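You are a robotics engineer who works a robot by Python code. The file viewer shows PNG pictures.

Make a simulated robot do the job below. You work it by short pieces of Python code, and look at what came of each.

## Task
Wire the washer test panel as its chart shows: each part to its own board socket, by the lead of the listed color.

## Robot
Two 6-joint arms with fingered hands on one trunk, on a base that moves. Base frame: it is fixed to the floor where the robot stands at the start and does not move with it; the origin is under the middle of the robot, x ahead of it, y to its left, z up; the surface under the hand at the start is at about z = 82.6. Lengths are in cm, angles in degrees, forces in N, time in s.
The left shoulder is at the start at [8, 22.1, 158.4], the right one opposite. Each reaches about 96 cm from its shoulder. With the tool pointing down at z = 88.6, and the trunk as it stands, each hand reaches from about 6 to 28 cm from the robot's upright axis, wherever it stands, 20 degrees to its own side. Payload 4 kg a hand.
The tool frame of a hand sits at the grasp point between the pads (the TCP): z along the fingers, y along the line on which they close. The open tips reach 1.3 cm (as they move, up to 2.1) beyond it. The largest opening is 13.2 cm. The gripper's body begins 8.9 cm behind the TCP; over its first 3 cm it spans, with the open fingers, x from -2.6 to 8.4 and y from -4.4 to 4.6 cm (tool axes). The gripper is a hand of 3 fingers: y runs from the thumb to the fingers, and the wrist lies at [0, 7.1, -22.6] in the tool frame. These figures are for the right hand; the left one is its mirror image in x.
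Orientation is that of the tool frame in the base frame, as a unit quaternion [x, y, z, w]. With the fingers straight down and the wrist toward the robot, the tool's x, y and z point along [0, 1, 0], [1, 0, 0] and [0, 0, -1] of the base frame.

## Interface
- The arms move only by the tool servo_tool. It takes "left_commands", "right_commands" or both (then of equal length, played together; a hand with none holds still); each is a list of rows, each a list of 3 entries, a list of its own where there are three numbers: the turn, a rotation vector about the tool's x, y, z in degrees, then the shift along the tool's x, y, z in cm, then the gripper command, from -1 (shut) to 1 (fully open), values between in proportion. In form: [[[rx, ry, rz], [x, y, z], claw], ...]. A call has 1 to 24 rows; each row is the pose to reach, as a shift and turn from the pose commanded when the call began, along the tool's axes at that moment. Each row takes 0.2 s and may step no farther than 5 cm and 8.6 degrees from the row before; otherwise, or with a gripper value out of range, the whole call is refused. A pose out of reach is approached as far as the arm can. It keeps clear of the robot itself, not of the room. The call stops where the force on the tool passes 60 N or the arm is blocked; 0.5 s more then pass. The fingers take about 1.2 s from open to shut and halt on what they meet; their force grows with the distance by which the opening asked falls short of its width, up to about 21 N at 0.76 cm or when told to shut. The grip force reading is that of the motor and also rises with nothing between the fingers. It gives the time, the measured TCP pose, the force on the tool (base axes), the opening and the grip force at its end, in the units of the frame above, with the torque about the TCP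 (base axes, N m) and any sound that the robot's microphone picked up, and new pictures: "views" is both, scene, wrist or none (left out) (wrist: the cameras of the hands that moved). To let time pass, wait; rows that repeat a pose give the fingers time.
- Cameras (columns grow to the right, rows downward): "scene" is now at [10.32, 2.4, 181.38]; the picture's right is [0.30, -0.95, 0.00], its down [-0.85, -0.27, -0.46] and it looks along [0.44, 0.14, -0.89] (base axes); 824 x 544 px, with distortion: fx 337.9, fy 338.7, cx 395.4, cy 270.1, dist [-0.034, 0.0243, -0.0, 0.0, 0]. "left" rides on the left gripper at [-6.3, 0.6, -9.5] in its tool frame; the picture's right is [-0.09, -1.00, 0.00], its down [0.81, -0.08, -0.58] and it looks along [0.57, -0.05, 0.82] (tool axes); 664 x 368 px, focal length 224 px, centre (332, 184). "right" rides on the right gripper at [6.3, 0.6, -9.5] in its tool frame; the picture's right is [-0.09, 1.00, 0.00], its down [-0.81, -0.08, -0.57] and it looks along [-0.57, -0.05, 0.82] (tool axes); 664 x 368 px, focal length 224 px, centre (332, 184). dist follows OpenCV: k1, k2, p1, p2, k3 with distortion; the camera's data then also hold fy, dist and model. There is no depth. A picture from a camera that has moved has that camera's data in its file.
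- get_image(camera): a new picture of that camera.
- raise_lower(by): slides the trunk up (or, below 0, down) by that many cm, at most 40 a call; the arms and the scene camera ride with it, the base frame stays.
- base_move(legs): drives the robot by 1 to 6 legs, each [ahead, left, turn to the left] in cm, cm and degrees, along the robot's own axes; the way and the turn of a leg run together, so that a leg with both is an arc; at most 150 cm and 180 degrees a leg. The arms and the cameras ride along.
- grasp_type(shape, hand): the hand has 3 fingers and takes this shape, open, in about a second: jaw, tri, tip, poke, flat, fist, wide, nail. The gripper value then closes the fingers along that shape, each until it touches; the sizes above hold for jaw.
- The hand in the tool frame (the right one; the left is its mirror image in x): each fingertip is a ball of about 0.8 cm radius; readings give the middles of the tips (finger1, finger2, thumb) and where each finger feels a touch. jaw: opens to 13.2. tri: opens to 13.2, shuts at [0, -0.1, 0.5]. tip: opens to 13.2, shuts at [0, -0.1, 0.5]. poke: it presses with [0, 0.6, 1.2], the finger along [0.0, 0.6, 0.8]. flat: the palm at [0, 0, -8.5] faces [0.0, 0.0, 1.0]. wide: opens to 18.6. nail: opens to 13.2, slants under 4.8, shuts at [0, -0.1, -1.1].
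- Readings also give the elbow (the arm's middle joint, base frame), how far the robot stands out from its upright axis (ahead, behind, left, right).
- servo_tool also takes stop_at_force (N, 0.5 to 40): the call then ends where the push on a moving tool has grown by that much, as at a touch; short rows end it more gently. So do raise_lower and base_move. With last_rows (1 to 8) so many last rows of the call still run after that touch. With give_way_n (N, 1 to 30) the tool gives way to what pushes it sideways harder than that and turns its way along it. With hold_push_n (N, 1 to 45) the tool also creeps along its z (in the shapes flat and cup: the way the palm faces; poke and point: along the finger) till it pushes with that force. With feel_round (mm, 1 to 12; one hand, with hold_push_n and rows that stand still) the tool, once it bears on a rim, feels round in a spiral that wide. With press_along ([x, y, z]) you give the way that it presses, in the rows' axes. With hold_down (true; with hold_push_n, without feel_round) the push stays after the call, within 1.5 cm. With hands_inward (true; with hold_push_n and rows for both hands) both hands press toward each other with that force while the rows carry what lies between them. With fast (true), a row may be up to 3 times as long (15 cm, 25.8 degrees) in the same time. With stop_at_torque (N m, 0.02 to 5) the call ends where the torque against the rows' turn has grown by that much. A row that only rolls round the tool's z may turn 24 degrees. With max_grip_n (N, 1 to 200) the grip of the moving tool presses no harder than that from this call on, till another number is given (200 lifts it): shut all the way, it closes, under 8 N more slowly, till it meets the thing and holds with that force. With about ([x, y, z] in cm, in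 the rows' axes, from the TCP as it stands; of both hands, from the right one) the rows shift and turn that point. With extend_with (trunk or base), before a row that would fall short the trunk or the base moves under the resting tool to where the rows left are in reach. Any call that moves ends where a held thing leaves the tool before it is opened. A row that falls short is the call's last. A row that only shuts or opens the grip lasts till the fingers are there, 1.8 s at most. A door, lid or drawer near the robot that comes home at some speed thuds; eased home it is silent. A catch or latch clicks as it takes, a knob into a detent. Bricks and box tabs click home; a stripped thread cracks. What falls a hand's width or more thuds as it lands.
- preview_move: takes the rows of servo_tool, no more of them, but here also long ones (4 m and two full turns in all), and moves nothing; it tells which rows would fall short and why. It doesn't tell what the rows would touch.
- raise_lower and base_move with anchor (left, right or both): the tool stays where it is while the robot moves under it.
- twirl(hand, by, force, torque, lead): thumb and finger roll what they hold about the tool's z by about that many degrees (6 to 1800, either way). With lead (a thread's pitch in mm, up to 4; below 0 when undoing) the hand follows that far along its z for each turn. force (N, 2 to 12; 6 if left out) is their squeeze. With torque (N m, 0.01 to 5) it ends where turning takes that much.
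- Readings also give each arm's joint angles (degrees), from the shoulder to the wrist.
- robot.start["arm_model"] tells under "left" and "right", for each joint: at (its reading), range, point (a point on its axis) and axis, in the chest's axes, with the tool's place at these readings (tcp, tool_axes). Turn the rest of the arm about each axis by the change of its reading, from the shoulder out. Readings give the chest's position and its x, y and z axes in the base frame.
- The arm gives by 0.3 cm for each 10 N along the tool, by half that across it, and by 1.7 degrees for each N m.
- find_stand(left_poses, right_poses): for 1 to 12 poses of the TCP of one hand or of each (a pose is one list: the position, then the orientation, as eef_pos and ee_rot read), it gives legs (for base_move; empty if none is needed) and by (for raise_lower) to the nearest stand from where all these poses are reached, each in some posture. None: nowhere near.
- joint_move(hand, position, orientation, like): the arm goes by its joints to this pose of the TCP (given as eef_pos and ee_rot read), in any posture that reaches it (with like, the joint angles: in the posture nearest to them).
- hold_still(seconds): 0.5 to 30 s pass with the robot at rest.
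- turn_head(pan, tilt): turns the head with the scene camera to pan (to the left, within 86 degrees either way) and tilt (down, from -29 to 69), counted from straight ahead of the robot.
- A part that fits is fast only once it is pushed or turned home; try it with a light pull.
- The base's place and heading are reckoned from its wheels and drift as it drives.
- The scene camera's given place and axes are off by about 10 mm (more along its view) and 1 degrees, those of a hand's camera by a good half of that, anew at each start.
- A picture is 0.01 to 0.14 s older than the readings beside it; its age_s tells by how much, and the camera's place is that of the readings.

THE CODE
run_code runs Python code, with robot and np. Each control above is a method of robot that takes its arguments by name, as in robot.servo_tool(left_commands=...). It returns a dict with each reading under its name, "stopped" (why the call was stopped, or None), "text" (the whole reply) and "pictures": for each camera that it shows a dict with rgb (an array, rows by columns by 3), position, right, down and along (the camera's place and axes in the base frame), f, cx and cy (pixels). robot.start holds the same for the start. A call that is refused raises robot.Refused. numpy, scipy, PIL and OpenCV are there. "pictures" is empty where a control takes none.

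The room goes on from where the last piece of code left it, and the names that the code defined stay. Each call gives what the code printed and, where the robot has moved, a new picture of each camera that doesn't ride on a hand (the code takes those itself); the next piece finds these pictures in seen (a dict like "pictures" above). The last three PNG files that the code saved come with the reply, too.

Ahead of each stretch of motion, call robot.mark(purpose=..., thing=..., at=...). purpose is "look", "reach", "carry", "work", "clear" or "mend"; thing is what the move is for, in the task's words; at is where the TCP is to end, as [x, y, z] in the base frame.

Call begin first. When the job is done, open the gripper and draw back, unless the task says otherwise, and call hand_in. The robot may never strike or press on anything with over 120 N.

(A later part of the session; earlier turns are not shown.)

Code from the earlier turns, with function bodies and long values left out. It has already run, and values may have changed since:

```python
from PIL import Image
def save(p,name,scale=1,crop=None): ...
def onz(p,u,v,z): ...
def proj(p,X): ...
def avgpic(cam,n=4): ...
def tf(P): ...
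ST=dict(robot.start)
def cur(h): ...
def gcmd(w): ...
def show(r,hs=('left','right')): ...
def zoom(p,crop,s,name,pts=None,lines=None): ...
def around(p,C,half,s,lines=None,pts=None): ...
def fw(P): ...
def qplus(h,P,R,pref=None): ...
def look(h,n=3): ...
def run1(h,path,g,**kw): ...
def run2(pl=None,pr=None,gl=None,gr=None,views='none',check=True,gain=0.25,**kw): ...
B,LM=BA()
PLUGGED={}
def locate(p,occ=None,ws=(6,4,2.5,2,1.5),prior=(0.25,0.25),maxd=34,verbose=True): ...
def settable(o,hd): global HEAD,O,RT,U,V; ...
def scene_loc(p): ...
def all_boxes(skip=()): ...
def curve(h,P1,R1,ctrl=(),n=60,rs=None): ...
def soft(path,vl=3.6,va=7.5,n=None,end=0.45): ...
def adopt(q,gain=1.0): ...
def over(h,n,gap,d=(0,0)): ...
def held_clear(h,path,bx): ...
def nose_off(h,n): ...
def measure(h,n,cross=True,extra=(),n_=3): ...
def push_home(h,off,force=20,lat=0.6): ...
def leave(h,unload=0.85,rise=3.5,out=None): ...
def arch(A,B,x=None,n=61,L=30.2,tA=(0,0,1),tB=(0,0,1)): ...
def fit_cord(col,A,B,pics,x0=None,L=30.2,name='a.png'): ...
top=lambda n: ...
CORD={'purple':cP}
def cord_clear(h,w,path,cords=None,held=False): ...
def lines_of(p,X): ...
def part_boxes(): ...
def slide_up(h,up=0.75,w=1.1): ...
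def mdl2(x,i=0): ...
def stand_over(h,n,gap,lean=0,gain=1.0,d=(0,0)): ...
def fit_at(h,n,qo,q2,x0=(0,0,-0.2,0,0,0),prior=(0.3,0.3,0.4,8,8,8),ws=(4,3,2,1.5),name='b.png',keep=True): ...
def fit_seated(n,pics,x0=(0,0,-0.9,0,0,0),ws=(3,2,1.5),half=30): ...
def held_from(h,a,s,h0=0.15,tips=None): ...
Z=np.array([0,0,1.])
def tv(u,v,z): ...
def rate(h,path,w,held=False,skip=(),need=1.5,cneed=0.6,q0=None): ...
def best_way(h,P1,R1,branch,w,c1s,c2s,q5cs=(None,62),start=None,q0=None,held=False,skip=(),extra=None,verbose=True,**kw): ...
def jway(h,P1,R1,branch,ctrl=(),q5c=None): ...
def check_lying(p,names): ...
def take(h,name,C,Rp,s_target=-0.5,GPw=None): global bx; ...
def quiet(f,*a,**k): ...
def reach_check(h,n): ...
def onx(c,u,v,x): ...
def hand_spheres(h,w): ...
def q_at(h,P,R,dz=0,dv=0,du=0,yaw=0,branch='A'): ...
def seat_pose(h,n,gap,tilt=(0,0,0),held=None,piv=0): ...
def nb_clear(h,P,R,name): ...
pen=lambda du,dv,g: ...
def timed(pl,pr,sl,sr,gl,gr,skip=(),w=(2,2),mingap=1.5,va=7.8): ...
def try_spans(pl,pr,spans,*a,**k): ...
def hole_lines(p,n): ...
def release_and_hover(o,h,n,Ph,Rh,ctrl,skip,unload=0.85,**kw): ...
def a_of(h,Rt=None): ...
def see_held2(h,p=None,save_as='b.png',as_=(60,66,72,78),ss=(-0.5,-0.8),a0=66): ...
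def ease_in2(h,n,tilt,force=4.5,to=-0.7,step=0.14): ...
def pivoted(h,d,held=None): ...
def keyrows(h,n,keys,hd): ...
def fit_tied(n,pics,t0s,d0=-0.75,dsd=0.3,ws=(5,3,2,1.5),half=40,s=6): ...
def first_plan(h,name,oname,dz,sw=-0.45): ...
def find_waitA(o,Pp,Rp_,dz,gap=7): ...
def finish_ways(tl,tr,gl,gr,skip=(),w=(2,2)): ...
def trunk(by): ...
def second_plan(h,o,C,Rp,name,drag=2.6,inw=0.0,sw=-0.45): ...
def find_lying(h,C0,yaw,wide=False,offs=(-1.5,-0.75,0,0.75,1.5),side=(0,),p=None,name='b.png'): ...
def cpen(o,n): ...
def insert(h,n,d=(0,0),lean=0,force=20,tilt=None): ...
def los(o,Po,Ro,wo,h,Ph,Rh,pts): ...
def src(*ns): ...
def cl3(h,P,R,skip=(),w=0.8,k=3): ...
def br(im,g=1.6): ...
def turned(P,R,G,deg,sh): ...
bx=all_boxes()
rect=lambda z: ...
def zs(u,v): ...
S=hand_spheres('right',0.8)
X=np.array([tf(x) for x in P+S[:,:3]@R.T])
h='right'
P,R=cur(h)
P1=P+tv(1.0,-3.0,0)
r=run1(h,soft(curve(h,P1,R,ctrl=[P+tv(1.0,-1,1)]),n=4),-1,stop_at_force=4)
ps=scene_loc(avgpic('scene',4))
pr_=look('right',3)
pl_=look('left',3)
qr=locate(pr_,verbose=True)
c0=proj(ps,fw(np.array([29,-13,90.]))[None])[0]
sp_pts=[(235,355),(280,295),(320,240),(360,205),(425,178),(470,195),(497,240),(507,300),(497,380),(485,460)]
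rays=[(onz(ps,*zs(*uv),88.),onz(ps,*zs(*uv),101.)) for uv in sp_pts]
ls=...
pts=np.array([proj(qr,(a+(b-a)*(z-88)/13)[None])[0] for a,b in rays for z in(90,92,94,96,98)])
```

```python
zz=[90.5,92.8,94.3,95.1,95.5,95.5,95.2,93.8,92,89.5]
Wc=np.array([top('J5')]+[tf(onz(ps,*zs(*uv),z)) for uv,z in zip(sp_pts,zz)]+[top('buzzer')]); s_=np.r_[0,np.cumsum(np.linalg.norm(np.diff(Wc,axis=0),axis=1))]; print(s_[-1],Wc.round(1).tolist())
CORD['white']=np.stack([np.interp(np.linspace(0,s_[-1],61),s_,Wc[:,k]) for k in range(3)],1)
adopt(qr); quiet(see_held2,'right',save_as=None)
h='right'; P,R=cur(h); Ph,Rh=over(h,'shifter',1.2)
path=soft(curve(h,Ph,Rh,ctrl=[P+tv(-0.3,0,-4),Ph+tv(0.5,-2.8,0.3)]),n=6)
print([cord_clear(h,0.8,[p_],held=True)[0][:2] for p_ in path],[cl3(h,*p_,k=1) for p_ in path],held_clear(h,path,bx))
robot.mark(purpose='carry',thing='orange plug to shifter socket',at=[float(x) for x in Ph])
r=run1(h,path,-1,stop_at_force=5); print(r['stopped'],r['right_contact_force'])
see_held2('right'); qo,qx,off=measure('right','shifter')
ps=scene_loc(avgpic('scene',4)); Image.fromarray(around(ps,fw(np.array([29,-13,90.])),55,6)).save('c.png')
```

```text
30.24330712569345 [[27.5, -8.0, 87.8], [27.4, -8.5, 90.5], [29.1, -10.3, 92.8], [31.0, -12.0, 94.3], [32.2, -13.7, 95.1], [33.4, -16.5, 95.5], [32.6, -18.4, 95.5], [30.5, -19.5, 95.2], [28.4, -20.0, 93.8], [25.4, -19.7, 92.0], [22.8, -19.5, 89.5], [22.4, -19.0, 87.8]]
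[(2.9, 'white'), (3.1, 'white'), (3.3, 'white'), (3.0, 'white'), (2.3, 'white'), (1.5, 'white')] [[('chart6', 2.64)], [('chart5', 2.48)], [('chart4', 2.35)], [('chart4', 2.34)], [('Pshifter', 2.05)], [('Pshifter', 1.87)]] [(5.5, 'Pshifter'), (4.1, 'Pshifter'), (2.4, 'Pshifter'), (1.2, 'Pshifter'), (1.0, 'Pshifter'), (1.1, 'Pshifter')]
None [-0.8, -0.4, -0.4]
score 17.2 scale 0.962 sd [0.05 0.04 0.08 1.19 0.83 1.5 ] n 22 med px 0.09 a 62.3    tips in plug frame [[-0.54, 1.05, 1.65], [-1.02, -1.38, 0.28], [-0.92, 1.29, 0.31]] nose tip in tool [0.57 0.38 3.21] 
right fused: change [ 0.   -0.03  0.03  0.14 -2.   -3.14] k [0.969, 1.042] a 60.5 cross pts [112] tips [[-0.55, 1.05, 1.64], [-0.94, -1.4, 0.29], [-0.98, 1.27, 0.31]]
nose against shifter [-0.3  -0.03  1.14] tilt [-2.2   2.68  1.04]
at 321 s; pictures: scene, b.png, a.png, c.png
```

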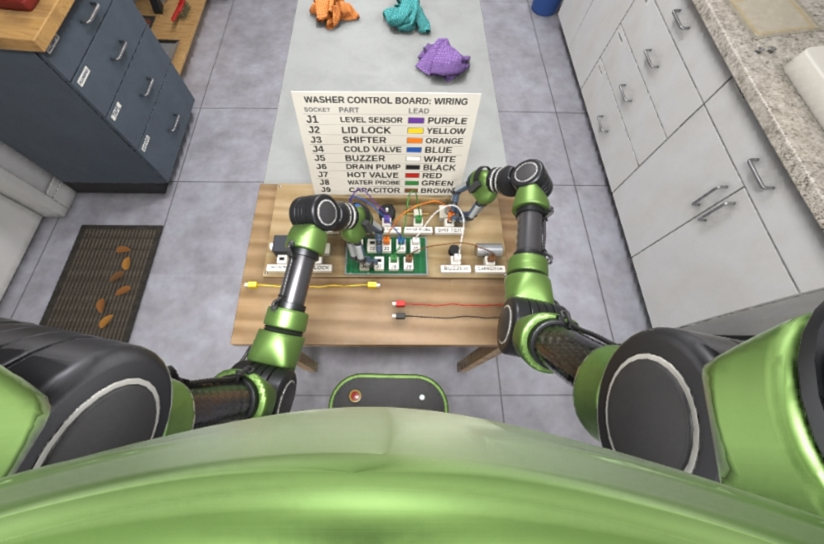

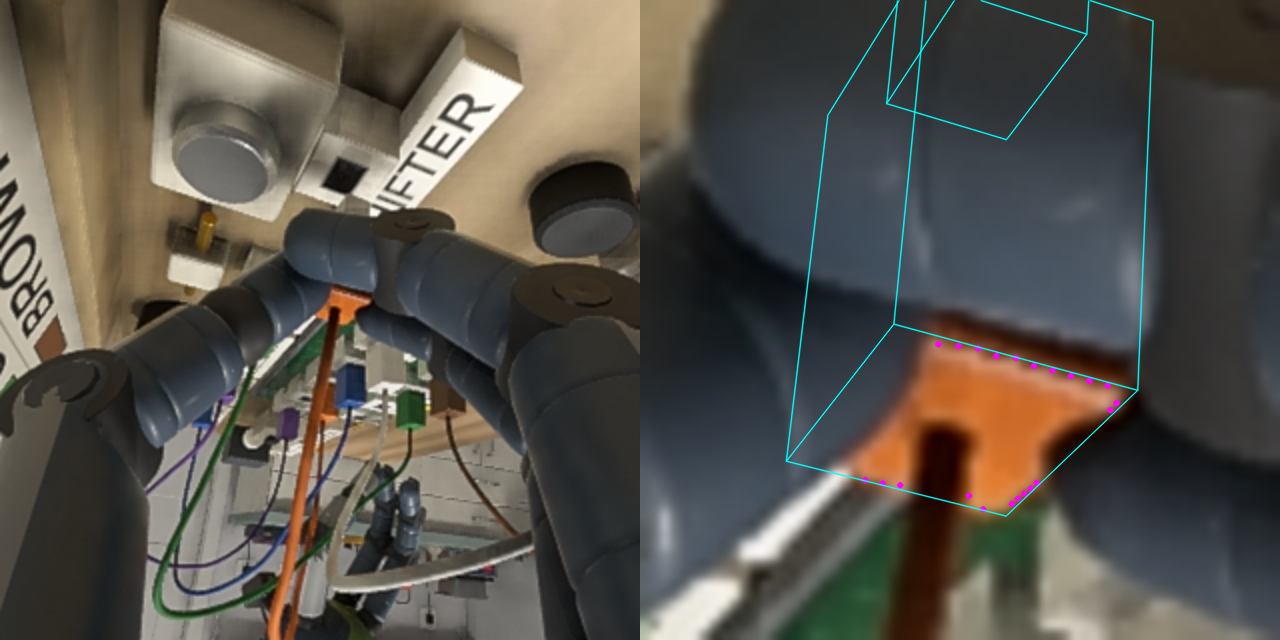

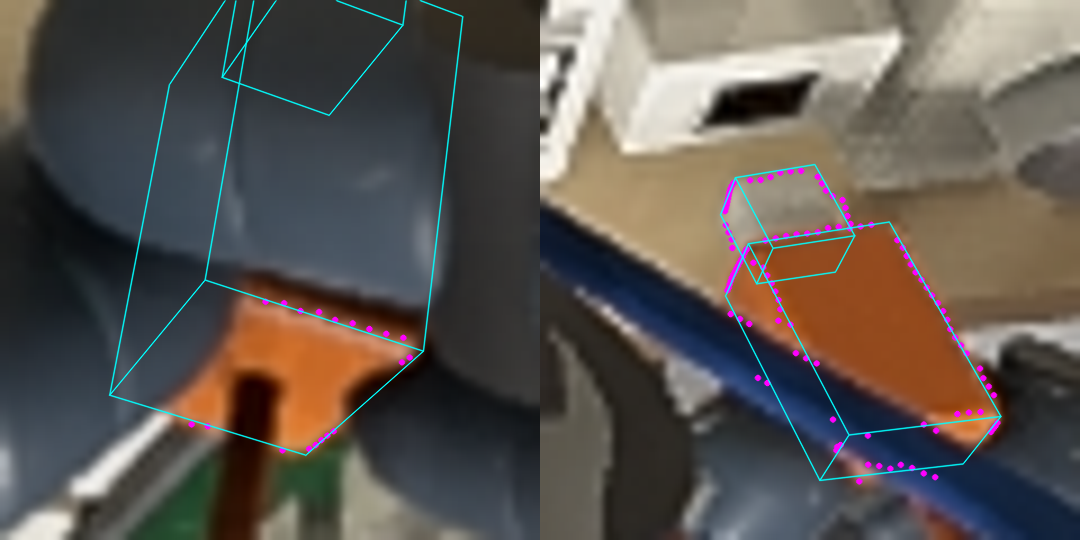

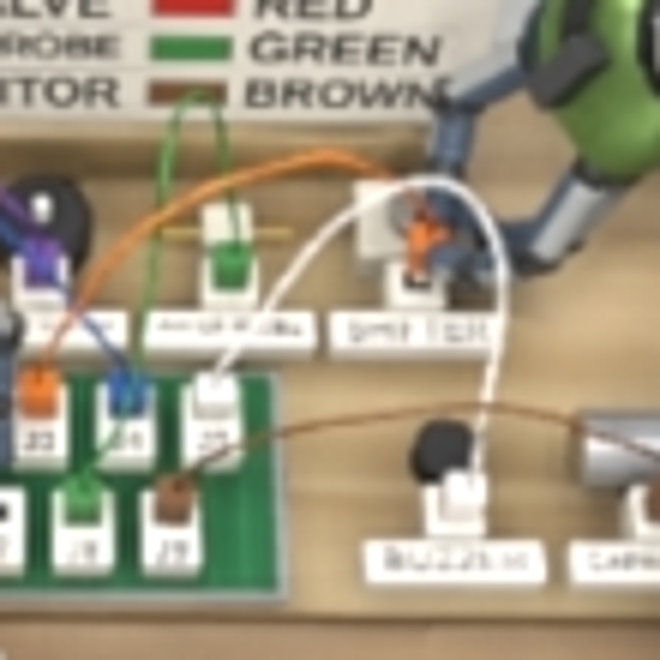

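```python
r,ok=insert('right','shifter')
if ok:
    ql=locate(look('left',4),verbose=False); Image.fromarray(np.hstack([fit_tied('shifter',[ql],[(0,0,0)],half=30,s=8),fit_tied('J3',[ql],[(0,0,0)],half=40,s=6)])).save('b.png')
```

```text
rows 11 | stopped in row 10 (rig F [-0.6, 1.0, 0.6] heard None touch [None, [-0.89, 0.83, 0.48], [-0.07, -0.38, 0.31]]
right fused: change [-0.01  0.09  0.18  3.81 -2.35  0.23] k [0.973, 1.055] a 58.1 cross pts [120] tips [[-0.47, 1.06, 1.41], [-0.97, -1.37, 0.13], [-0.96, 1.19, 0.09]]
nose against shifter [ 0.09 -0.36 -0.27] tilt [-2.87  0.03 -3.3 ]
NOT PUSHED
at 324 s; pictures: scene, a.png
```

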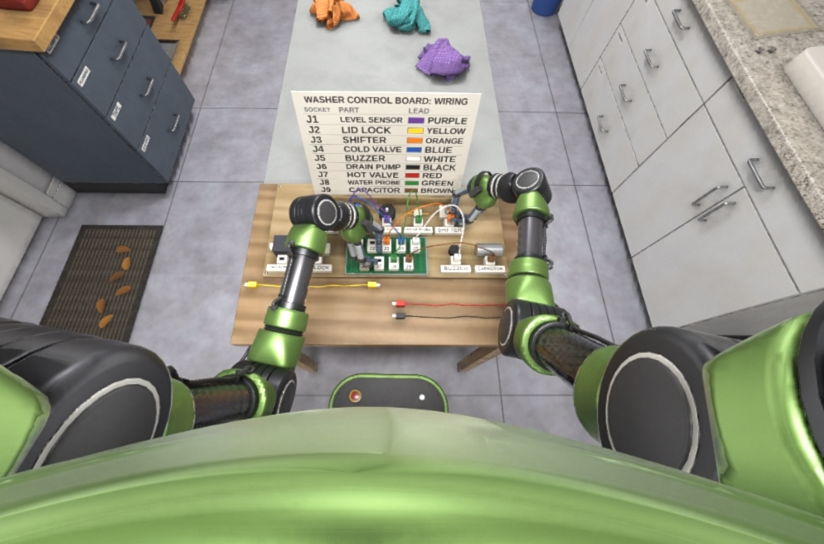

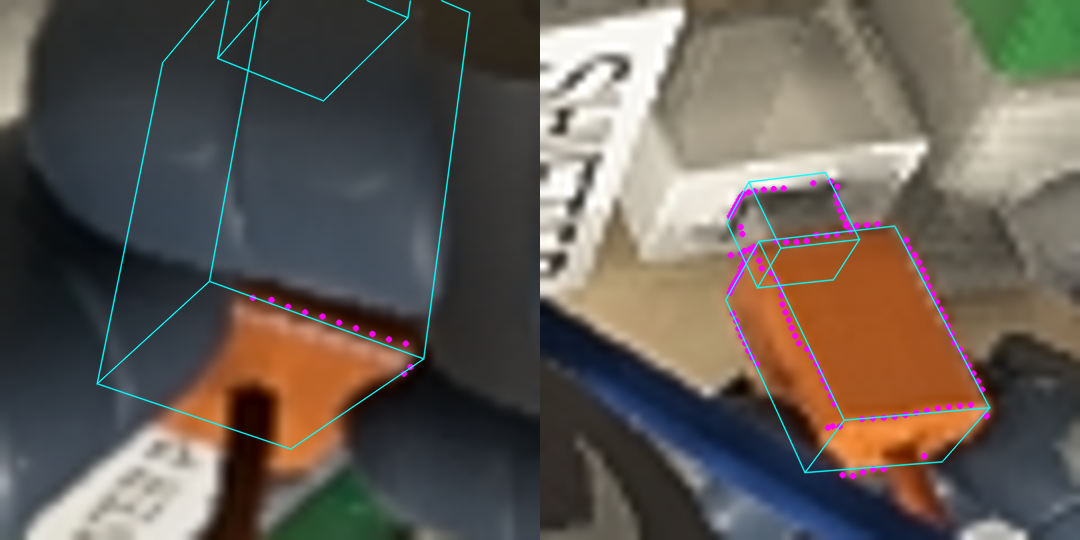

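```python
see_held2('right',save_as='c.png'); nose_off('right','shifter'); qo,qx,off=measure('right','shifter',n_=5)
x=fit_at('right','shifter',qo,qx[0],x0=(0,0,-0.2,0,0,0),keep=False,ws=(3,2,1.5)); print(ST['right_fingertips'],ST['right_gripper_force'])
```

```text
score 14.8 scale 0.962 sd [0.07 0.05 0.07 1.26 0.94 1.74] n 20 med px 0.12 a 63.9    tips in plug frame [[-0.6, 1.03, 1.66], [-0.99, -1.3, 0.16], [-0.95, 1.26, 0.32]] nose tip in tool [0.47 0.41 3.23] 
nose against shifter [ 0.05  0.08 -0.25] tilt [ 2.97 -0.81  0.96]
right fused: change [ 0.01  0.06  0.23  4.3  -5.9  -0.78] k [0.973, 1.055] a 58.1 cross pts [118] tips [[-0.47, 1.06, 1.41], [-0.97, -1.37, 0.14], [-0.96, 1.19, 0.1]]
nose against shifter [ 0.09 -0.37 -0.27] tilt [-2.9   0.05 -3.39]
nose, tilt [ 0.02 -0.1  -0.22  0.38  0.89 -3.99] med 0.29 96 tips [[-0.52, 1.12, 1.52], [-0.91, -1.34, 0.24], [-0.94, 1.23, 0.17]]
[[1.12, -0.18, 0.04], [-1.26, 1.21, 0.5], [0.01, -1.01, 0.3]] 20.7
at 324 s; pictures: c.png, a.png, b.png
```

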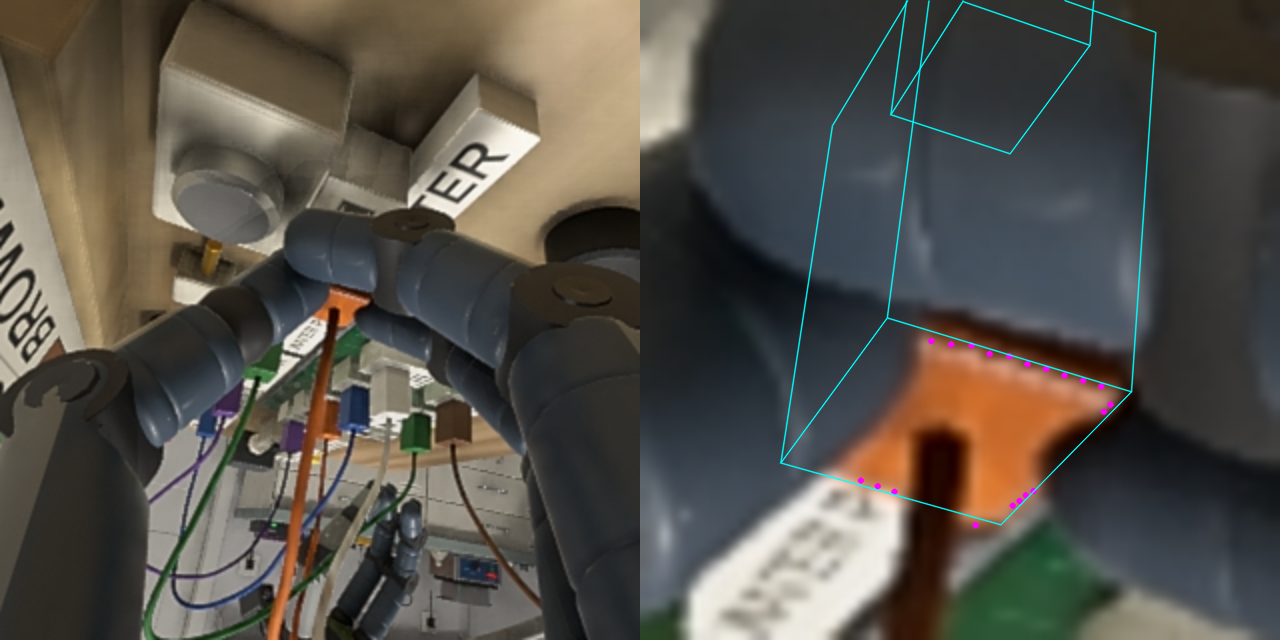

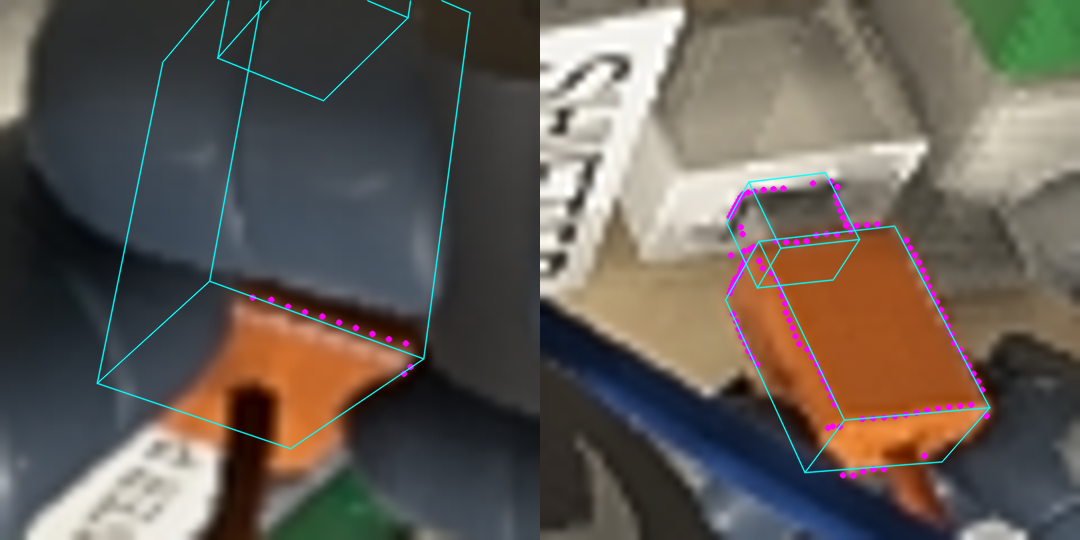

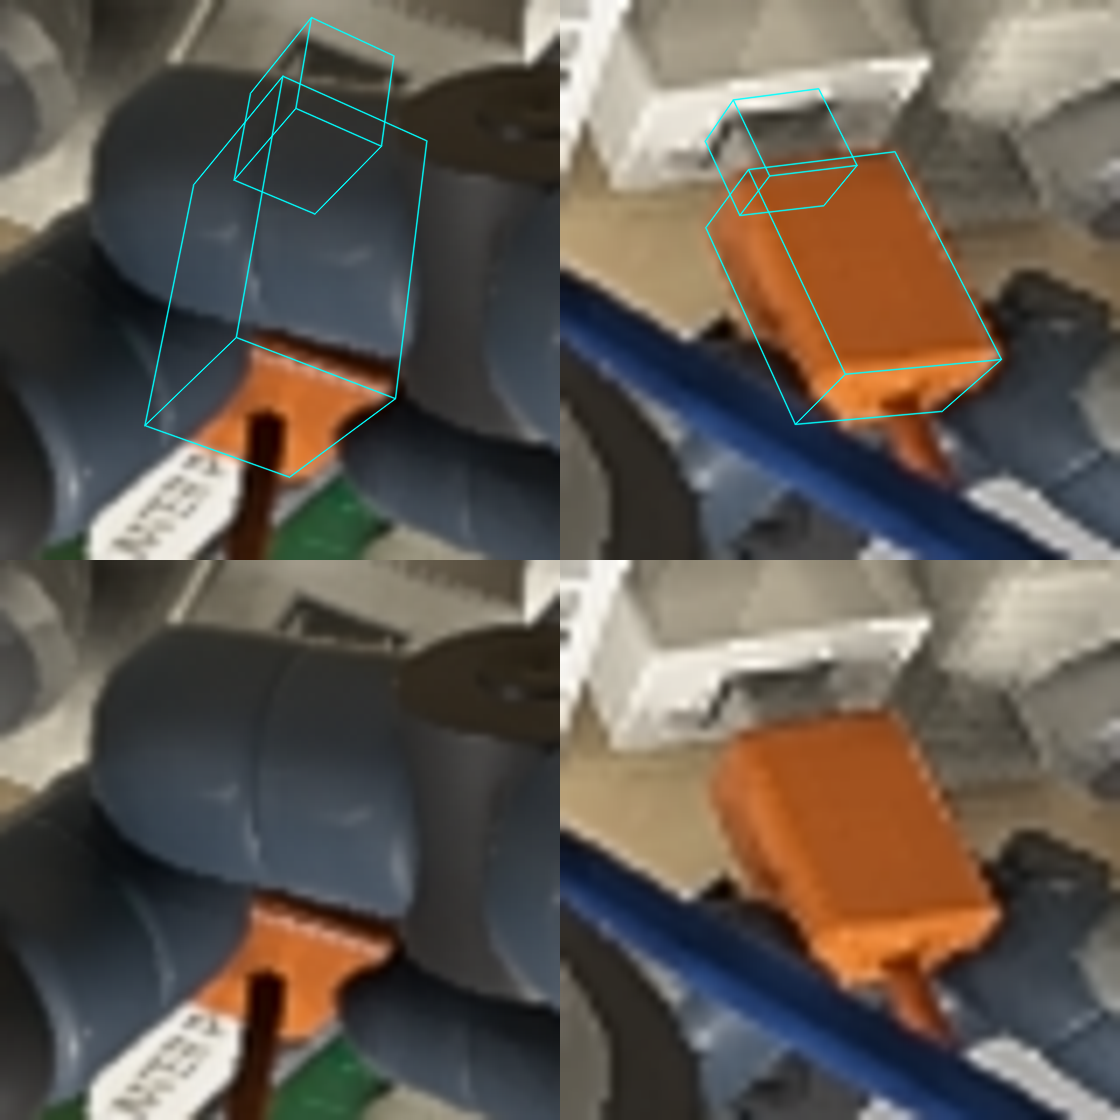

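```python
r=push_home('right',np.array([0.03,0.0,-0.24]))
ql=locate(look('left',4),verbose=False); Image.fromarray(np.hstack([fit_tied('shifter',[ql],[(0,0,0)],half=30,s=8),fit_tied('J3',[ql],[(0,0,0)],half=40,s=6)])).save('b.png')
```

```text
push:  F [-2.2, -1.0, 13.8] heard snap tips [[1.12, -0.18, 0.04], [-1.2, 1.27, 0.31], [0.01, -1.01, 0.3]] touch [None, [-0.93, 0.81, 0.35], [-0.2, -0.39, 0.31]]
shifter depth, tilt [-0.86 -0.67  2.34 -2.61] med 0.18 87
J3 depth, tilt [-0.89 -0.52 -1.09 -4.73] med 0.34 68
at 326 s; pictures: scene, b.png
```

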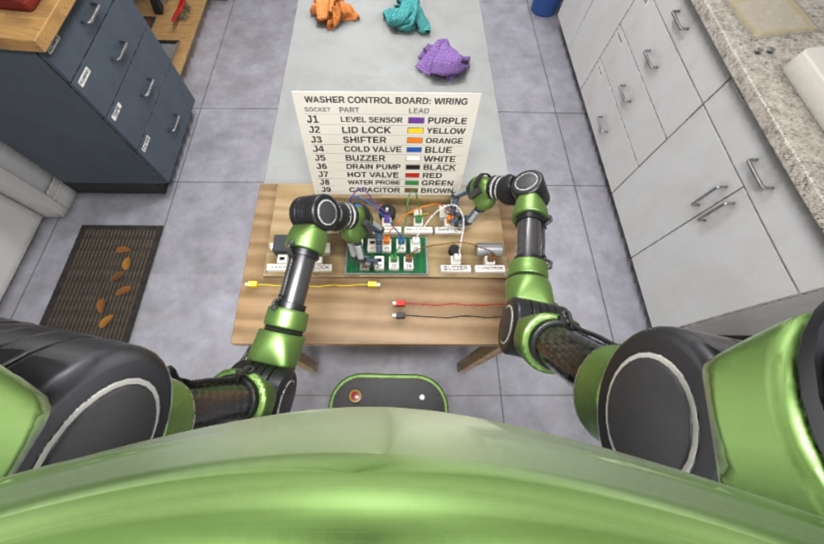

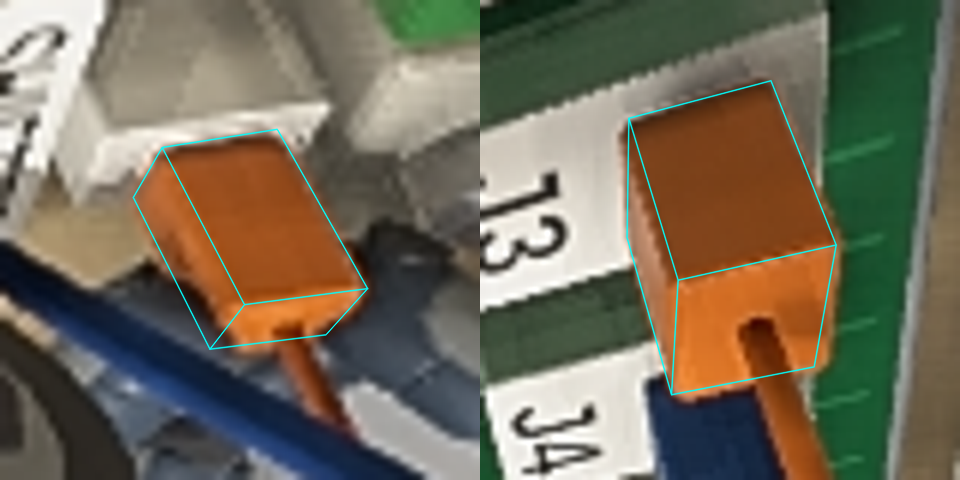

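```python
PLUGGED['shifter']='orange'; bx=all_boxes()
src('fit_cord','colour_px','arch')
p=look('right',4); p['position']=p['position']+Z*0.7; p['tcp']=(p['tcp'][0]+Z*0.7,p['tcp'][1]); qr=locate(p,ws=(8,6,4,2.5,2,1.5),prior=(0.4,0.4),verbose=True)
ps=scene_loc(avgpic('scene',6)); CORD['orange']=arch(top('J3'),top('shifter'),arch(top('J3'),top('shifter')))
def cords_on(q,crop=None,s=2): return zoom(q,crop or (0,0,q['rgb'].shape[1],q['rgb'].shape[0]),s,None,lines=sum([lines_of(q,[fw(x) for x in c]) for c in CORD.values()],[]))
Image.fromarray(cords_on(qr)).save('a.png'); Image.fromarray(cords_on(ps,(300,170,520,290),6)).save('b.png')
```

```text
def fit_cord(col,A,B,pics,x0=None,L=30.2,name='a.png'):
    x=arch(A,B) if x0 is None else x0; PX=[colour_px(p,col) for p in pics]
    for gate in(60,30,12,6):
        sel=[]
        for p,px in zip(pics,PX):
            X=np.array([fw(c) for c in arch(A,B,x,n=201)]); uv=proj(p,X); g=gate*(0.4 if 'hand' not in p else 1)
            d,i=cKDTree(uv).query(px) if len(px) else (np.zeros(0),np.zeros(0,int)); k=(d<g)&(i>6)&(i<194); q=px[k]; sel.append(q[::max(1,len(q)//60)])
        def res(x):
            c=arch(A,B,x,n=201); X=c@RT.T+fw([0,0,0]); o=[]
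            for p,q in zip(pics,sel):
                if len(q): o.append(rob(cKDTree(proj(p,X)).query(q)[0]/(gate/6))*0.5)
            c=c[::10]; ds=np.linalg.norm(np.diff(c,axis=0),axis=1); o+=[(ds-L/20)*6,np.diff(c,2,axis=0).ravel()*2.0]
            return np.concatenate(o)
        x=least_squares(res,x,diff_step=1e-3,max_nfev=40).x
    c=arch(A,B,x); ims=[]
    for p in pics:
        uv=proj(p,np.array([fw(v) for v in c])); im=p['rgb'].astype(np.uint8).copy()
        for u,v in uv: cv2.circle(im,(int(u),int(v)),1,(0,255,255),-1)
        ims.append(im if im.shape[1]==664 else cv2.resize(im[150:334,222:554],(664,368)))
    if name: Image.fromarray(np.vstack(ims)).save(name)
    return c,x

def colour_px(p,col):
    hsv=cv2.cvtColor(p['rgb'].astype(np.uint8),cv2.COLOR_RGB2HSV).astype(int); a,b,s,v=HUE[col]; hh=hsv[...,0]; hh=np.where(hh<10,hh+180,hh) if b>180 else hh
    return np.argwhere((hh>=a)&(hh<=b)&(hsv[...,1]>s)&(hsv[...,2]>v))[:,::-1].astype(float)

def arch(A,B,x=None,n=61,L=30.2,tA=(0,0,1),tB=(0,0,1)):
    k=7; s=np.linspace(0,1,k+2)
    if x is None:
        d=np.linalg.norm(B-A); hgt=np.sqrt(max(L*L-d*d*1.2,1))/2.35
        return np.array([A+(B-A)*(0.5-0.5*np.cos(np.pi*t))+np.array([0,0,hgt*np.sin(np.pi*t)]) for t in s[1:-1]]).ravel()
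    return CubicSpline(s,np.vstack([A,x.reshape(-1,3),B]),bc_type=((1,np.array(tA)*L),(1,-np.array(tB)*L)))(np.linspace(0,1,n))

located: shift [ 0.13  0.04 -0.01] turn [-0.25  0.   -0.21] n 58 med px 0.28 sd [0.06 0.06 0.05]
at 326 s; pictures: a.png, b.png
```

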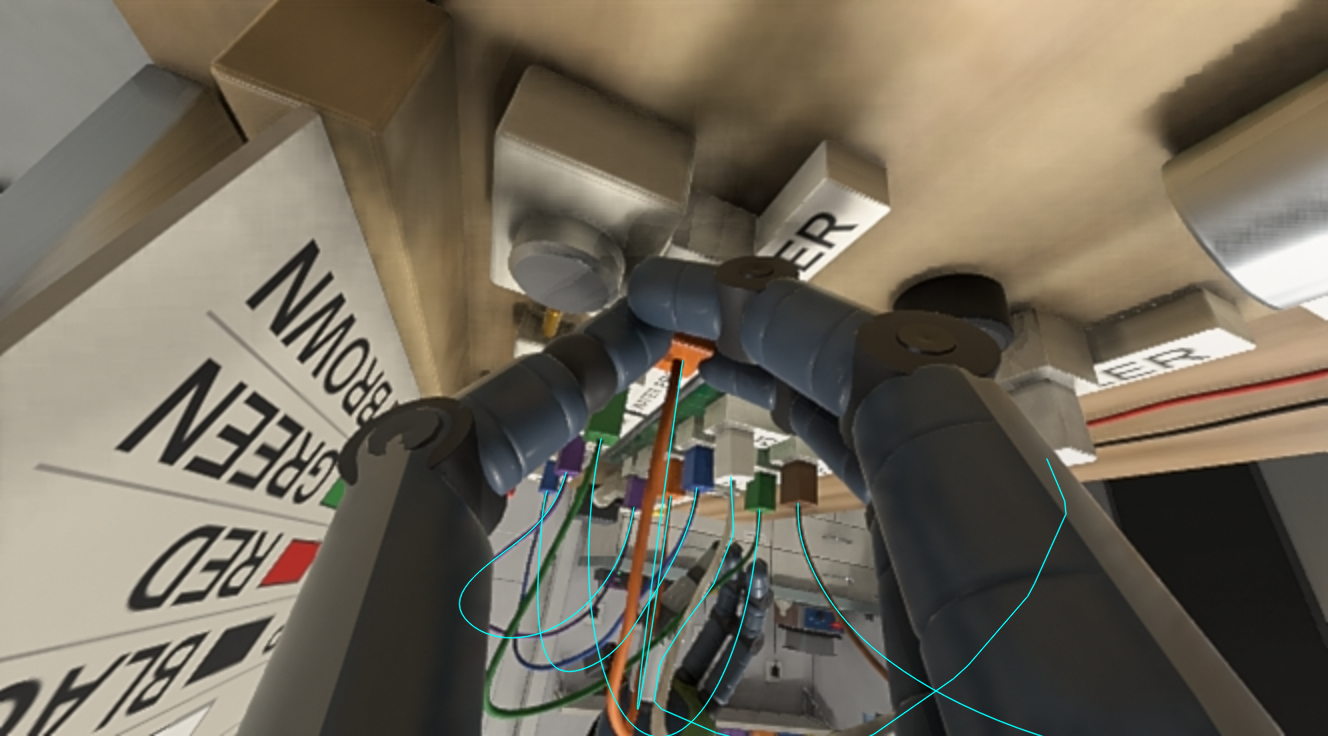

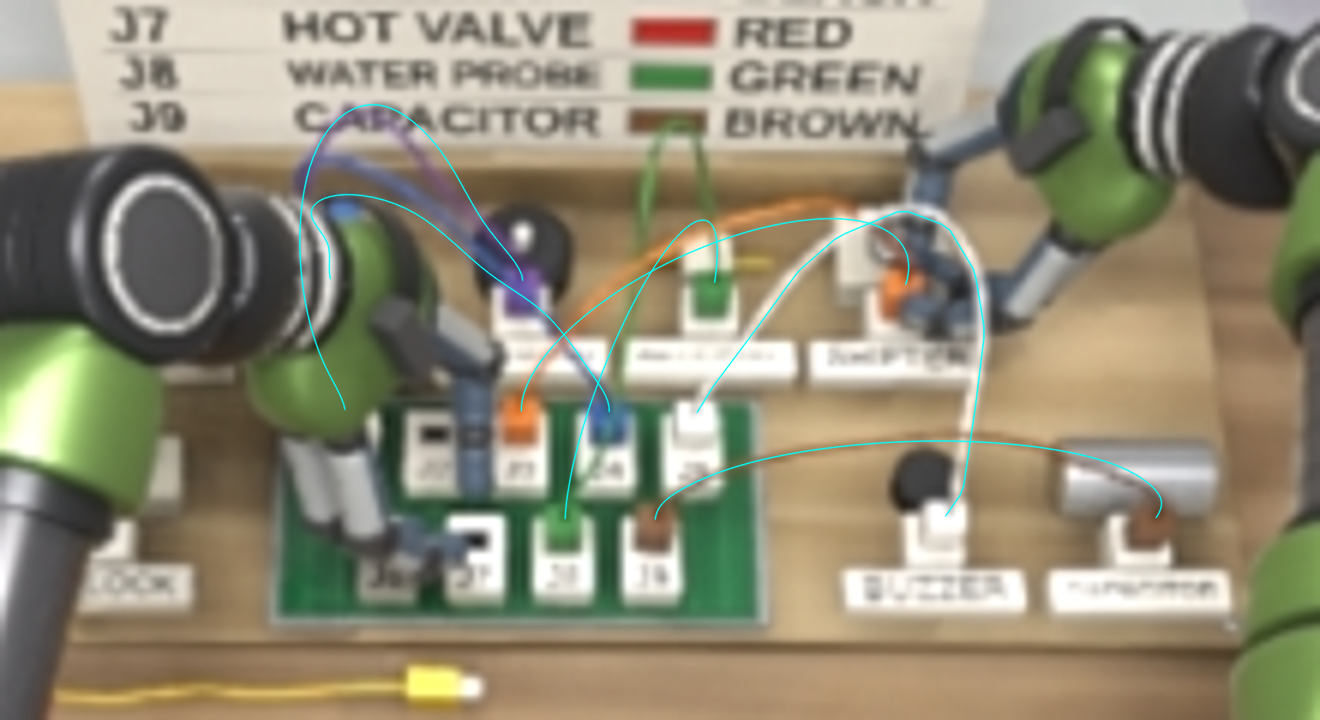

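```python
for col,a,b in(('green','J8','probe'),('blue','J4','cold')):
    try:
        x0=arch(top(a),top(b)).reshape(-1,3); x0[:,0]+=(x0[:,2]-87.8)*(0.55 if col=='green' else 0.2)
        c,_=fit_cord(col,top(a),top(b),[qr,ps],x0=x0.ravel(),name=None); CORD[col]=c; print(col,c[::10].round(1).tolist())
    except Exception as e: print(col,e)
Image.fromarray(np.vstack([cords_on(qr,(166,184,498,368),3),cords_on(ps,(300,170,466,270),6)])).save('a.png')
tips=np.array(ST['right_fingertips']); print((tips[1]+tips[2])/2)
a0,a1=leave('right',0.75)
(Pn,Rn),_,w=first_plan('right','yellowR','yellowL',0,sw=-0.9)
Pw,Rw=find_waitA('left',Pn,Rn,0); print(tf(Pn),tf(Pw),w,qplus('right',Pn,Rn,'B'))
```

```text
green [[22.1, -2.0, 87.8], [24.5, -1.9, 92.4], [28.3, -2.8, 95.7], [32.5, -4.3, 98.2], [36.1, -7.1, 97.5], [35.4, -8.8, 92.9], [34.4, -9.0, 87.8]]
blue [[27.5, -4.0, 87.8], [28.2, -2.1, 92.3], [29.7, 0.9, 96.0], [32.9, 3.7, 98.4], [36.0, 6.9, 97.0], [36.1, 8.2, 92.4], [34.4, 9.0, 87.8]]
[-0.59  0.13  0.3 ]
yellowR a,eps,psi,s0,h0,dy,w [47.82 10.85  7.64 -0.74  0.32 -0.4   2.03] gaps [0.85 0.14] tips s,h [-0.53  0.02 -0.99  0.6 ] [('panel', np.float64(0.03)), ('J6', np.float64(0.05)), ('pcb', np.float64(0.06))]
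(np.float64(10.1), 22, 34, 93, 15, 20, np.float64(7.6), 5.81, array([ 43.,  -9.,   0., 105.,  64., -68., 127.]))
(np.float64(10.1), 22, 34, 93, 30, 0, np.float64(7.5), 5.66, array([ 48.,  -3.,   0.,  94.,  80., -86., 102.]))
[15.53  5.15 86.67] [22. 34. 93.] 2.0296477231428973 [-62.78  14.92   0.    66.61 125.58  79.21  26.  ]
at 326 s; pictures: a.png
```

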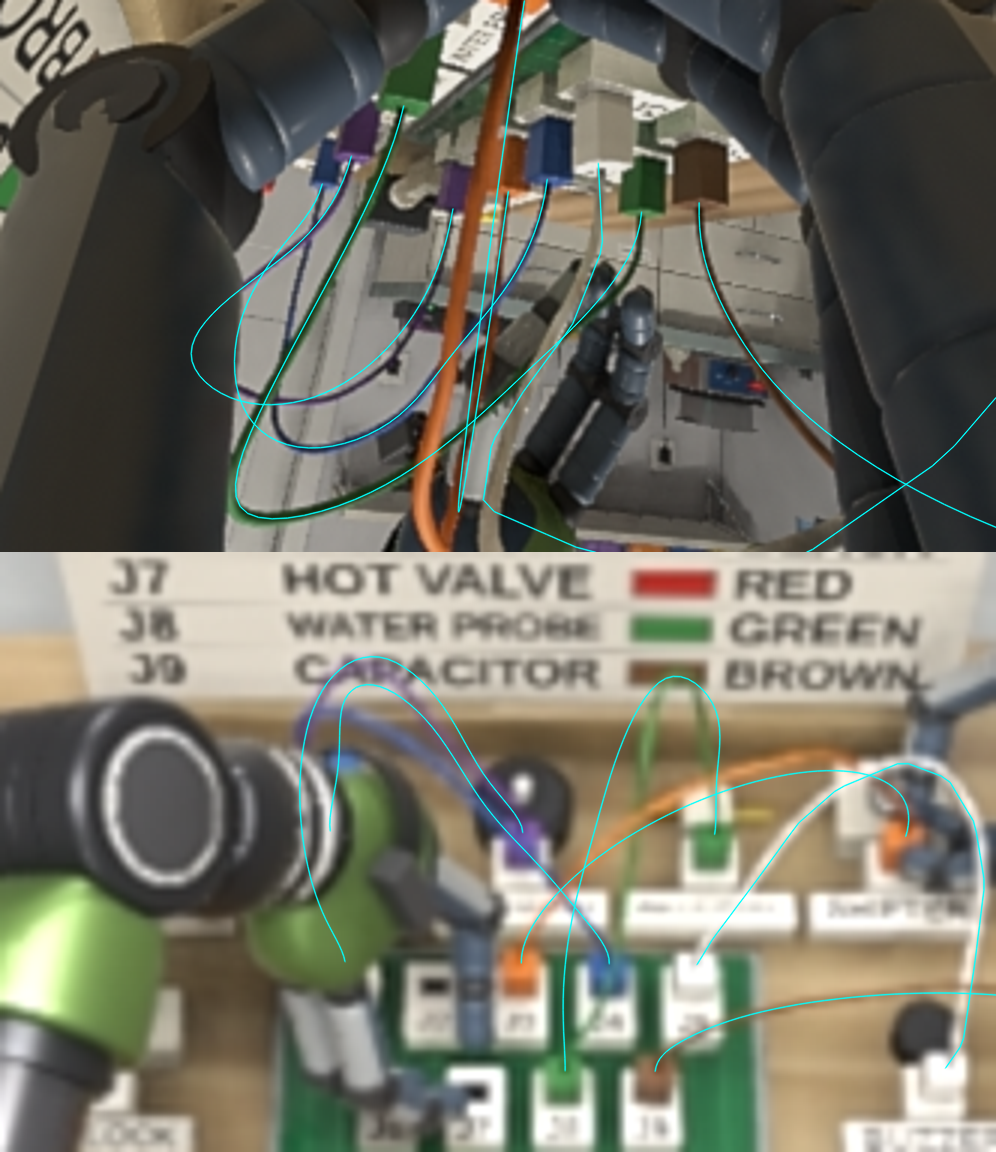

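```python
P0,R0=a0
pr=best_way('right',Pn,Rn,'B',1.9,[(0,-16,10),(0,-20,12),(-1,-14,16),(0,-20,20),(0,-24,16)],[(-14,-12,22),(-10,-16,28),(-18,-16,20),(-6,-20,30),(-16,-6,26)],start=a0,skip=('shifter','plshifter','Pshifter'),cneed=2.0)
pl=best_way('left',Pw,Rw,'A',1.9,[(-6,4,2),(-9,6,2),(-4,8,4)],[(-6,-8,2),(0,-10,3),(-10,-4,2)],cneed=1.5)
print([tf(p_[0]).round(0).tolist() for p_ in pr[::5]])
```

```text
right 23.8 ((0, -16, 10), (-6, -20, 30), 62) {'cost': 19.2, 'L': 57.0, 'body': 13.4, 'margin': 21.0, 'scene': 0.0, 'cord': 0.0}
right 24.7 ((-1, -14, 16), (-6, -20, 30), 62) {'cost': 20.0, 'L': 59.0, 'body': 9.3, 'margin': 19.0, 'scene': 0.0, 'cord': 0.0}
left 10.2 ((-4, 8, 4), (0, -10, 3), None) {'cost': 7.7, 'L': 32.0, 'body': 17.1, 'margin': 7.0, 'scene': 0.0, 'cord': 0.0}
left 10.3 ((-6, 4, 2), (0, -10, 3), None) {'cost': 7.7, 'L': 33.0, 'body': 17.1, 'margin': 6.0, 'scene': 0.0, 'cord': 0.0}
[[35.0, -19.0, 88.0], [34.0, -22.0, 90.0], [33.0, -24.0, 93.0], [31.0, -25.0, 96.0], [28.0, -24.0, 99.0], [26.0, -23.0, 101.0], [23.0, -20.0, 102.0], [20.0, -17.0, 103.0], [18.0, -14.0, 102.0], [16.0, -9.0, 101.0], [15.0, -5.0, 98.0], [15.0, 0.0, 93.0], [16.0, 5.0, 87.0]]
at 326 s; pictures: none, as the robot has not moved
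```

```python
plan=try_spans(pl,pr,[((0,13),(4,24)),((0,16),(4,24))],gcmd(1.9),lambda i:-1 if i==0 else gcmd(2.0),skip=('shifter','plshifter','Pshifter'),w=(1.9,2.0))
print([cl3('right',*p_,w=2.0,k=2) for p_ in plan['pr'][3:8]])
print([cord_clear('right',2.0,[p_])[0][0] for p_ in plan['pr']]); print([cord_clear('left',2.0,[p_])[0][0] for p_ in plan['pl']])
print([tf(p_[0]).round(1).tolist() for p_ in plan['pr'][3:8]])
```

```text
rows 24 arm gap 7.4 margins 7 21 body 17 12
 clear L ('J6', (4.31, 18)) R ('J6', (1.01, 39)) TCP span max 56.7 end q [ 43.  -9.   0. 105.  64. -68. 127.] [-63.  15.   0.  67. 126.  79.  26.]
 fast False max turn 8.1 min|q6| 6.0 3.2 spans [27, 29, 31, 34, 37, 41, 45, 48, 51, 54, 56, 57, 56, 53, 50, 47, 45, 41, 38, 35, 33, 32, 31, 30]
[[('Pshifter', 0.08), ('plshifter', 0.37)], [('plshifter', 0.68), ('Pshifter', 1.09)], [('plshifter', 1.81), ('Pshifter', 2.3)], [('plshifter', 3.23), ('Pshifter', 3.92)], [('plshifter', 4.8), ('Pcap', 5.04)]]
[1.0, 1.0, 1.0, 1.0, 1.6, 2.5, 3.1, 3.1, 3.1, 2.5, 2.5, 2.9, 3.8, 4.8, 6.3, 7.1, 7.9, 8.3, 8.0, 6.9, 6.6, 7.0, 7.6, 7.6]
[3.3, 4.7, 4.3, 4.8, 6.4, 8.5, 9.0, 9.0, 9.0, 9.0, 9.0, 9.0, 9.0, 9.0, 9.0, 9.0, 9.0, 9.0, 9.0, 9.0, 9.0, 9.0, 9.0, 9.0]
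[[34.8, -19.0, 87.7], [34.7, -20.2, 88.6], [34.5, -21.5, 89.6], [34.1, -22.7, 90.9], [33.4, -23.7, 92.3]]
at 326 s; pictures: scene
```

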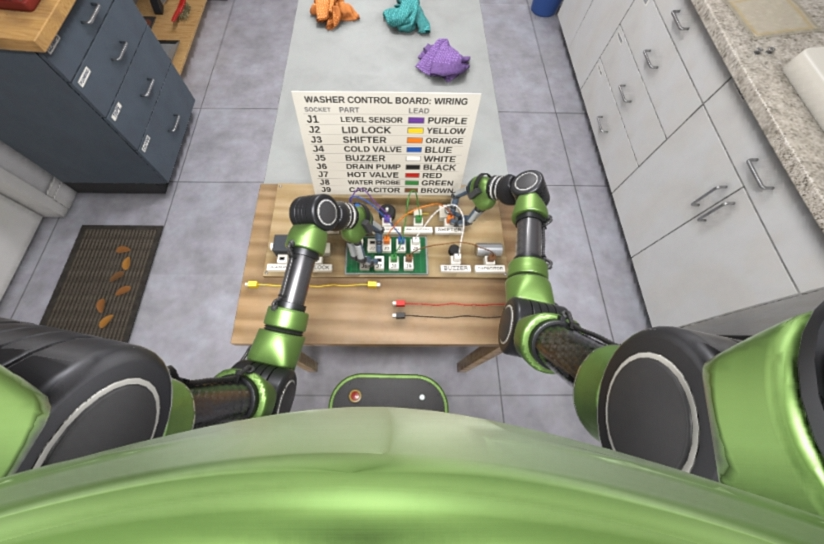

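```python
COL='yellow'
robot.mark(purpose='reach',thing='yellow lead plug',at=[float(x) for x in Pn])
r=run2(**plan); show(r)
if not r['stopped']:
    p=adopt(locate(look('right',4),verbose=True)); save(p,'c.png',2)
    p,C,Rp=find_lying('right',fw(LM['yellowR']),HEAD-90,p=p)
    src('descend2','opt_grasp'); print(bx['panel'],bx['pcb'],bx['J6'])
```

```text
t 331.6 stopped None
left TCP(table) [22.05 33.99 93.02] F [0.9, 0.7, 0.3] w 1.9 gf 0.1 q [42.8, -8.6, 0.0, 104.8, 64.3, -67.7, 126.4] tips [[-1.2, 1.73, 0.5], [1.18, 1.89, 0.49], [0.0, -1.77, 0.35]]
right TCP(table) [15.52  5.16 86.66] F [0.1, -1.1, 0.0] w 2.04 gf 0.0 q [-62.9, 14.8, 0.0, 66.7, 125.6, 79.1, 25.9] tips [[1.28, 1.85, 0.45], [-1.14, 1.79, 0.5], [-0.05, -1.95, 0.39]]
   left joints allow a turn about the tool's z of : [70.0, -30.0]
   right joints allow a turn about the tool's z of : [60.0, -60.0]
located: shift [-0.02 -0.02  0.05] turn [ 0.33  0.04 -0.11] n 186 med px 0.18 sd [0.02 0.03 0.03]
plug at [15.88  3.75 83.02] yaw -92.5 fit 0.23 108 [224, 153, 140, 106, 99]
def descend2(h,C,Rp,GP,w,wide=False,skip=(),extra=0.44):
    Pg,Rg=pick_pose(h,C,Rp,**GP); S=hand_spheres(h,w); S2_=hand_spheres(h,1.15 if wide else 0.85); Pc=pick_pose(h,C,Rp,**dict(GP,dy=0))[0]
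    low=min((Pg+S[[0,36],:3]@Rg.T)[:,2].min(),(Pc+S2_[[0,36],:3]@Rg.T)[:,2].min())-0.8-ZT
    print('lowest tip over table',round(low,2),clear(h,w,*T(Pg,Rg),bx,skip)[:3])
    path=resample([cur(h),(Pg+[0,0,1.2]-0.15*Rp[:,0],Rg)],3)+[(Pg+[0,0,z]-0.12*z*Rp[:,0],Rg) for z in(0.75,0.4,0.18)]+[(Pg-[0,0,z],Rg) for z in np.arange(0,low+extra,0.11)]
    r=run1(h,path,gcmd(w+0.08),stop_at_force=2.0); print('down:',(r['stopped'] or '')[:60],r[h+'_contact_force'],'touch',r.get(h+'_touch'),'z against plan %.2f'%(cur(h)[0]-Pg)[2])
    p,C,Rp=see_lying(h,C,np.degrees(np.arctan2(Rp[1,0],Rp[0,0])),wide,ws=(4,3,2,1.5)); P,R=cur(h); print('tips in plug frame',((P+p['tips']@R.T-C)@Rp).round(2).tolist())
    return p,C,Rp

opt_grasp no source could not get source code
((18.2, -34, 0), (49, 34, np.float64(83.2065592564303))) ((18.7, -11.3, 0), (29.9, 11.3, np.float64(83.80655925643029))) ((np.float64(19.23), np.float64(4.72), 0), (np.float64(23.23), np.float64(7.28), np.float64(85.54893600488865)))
at 332 s; pictures: scene, c.png, b.png
```

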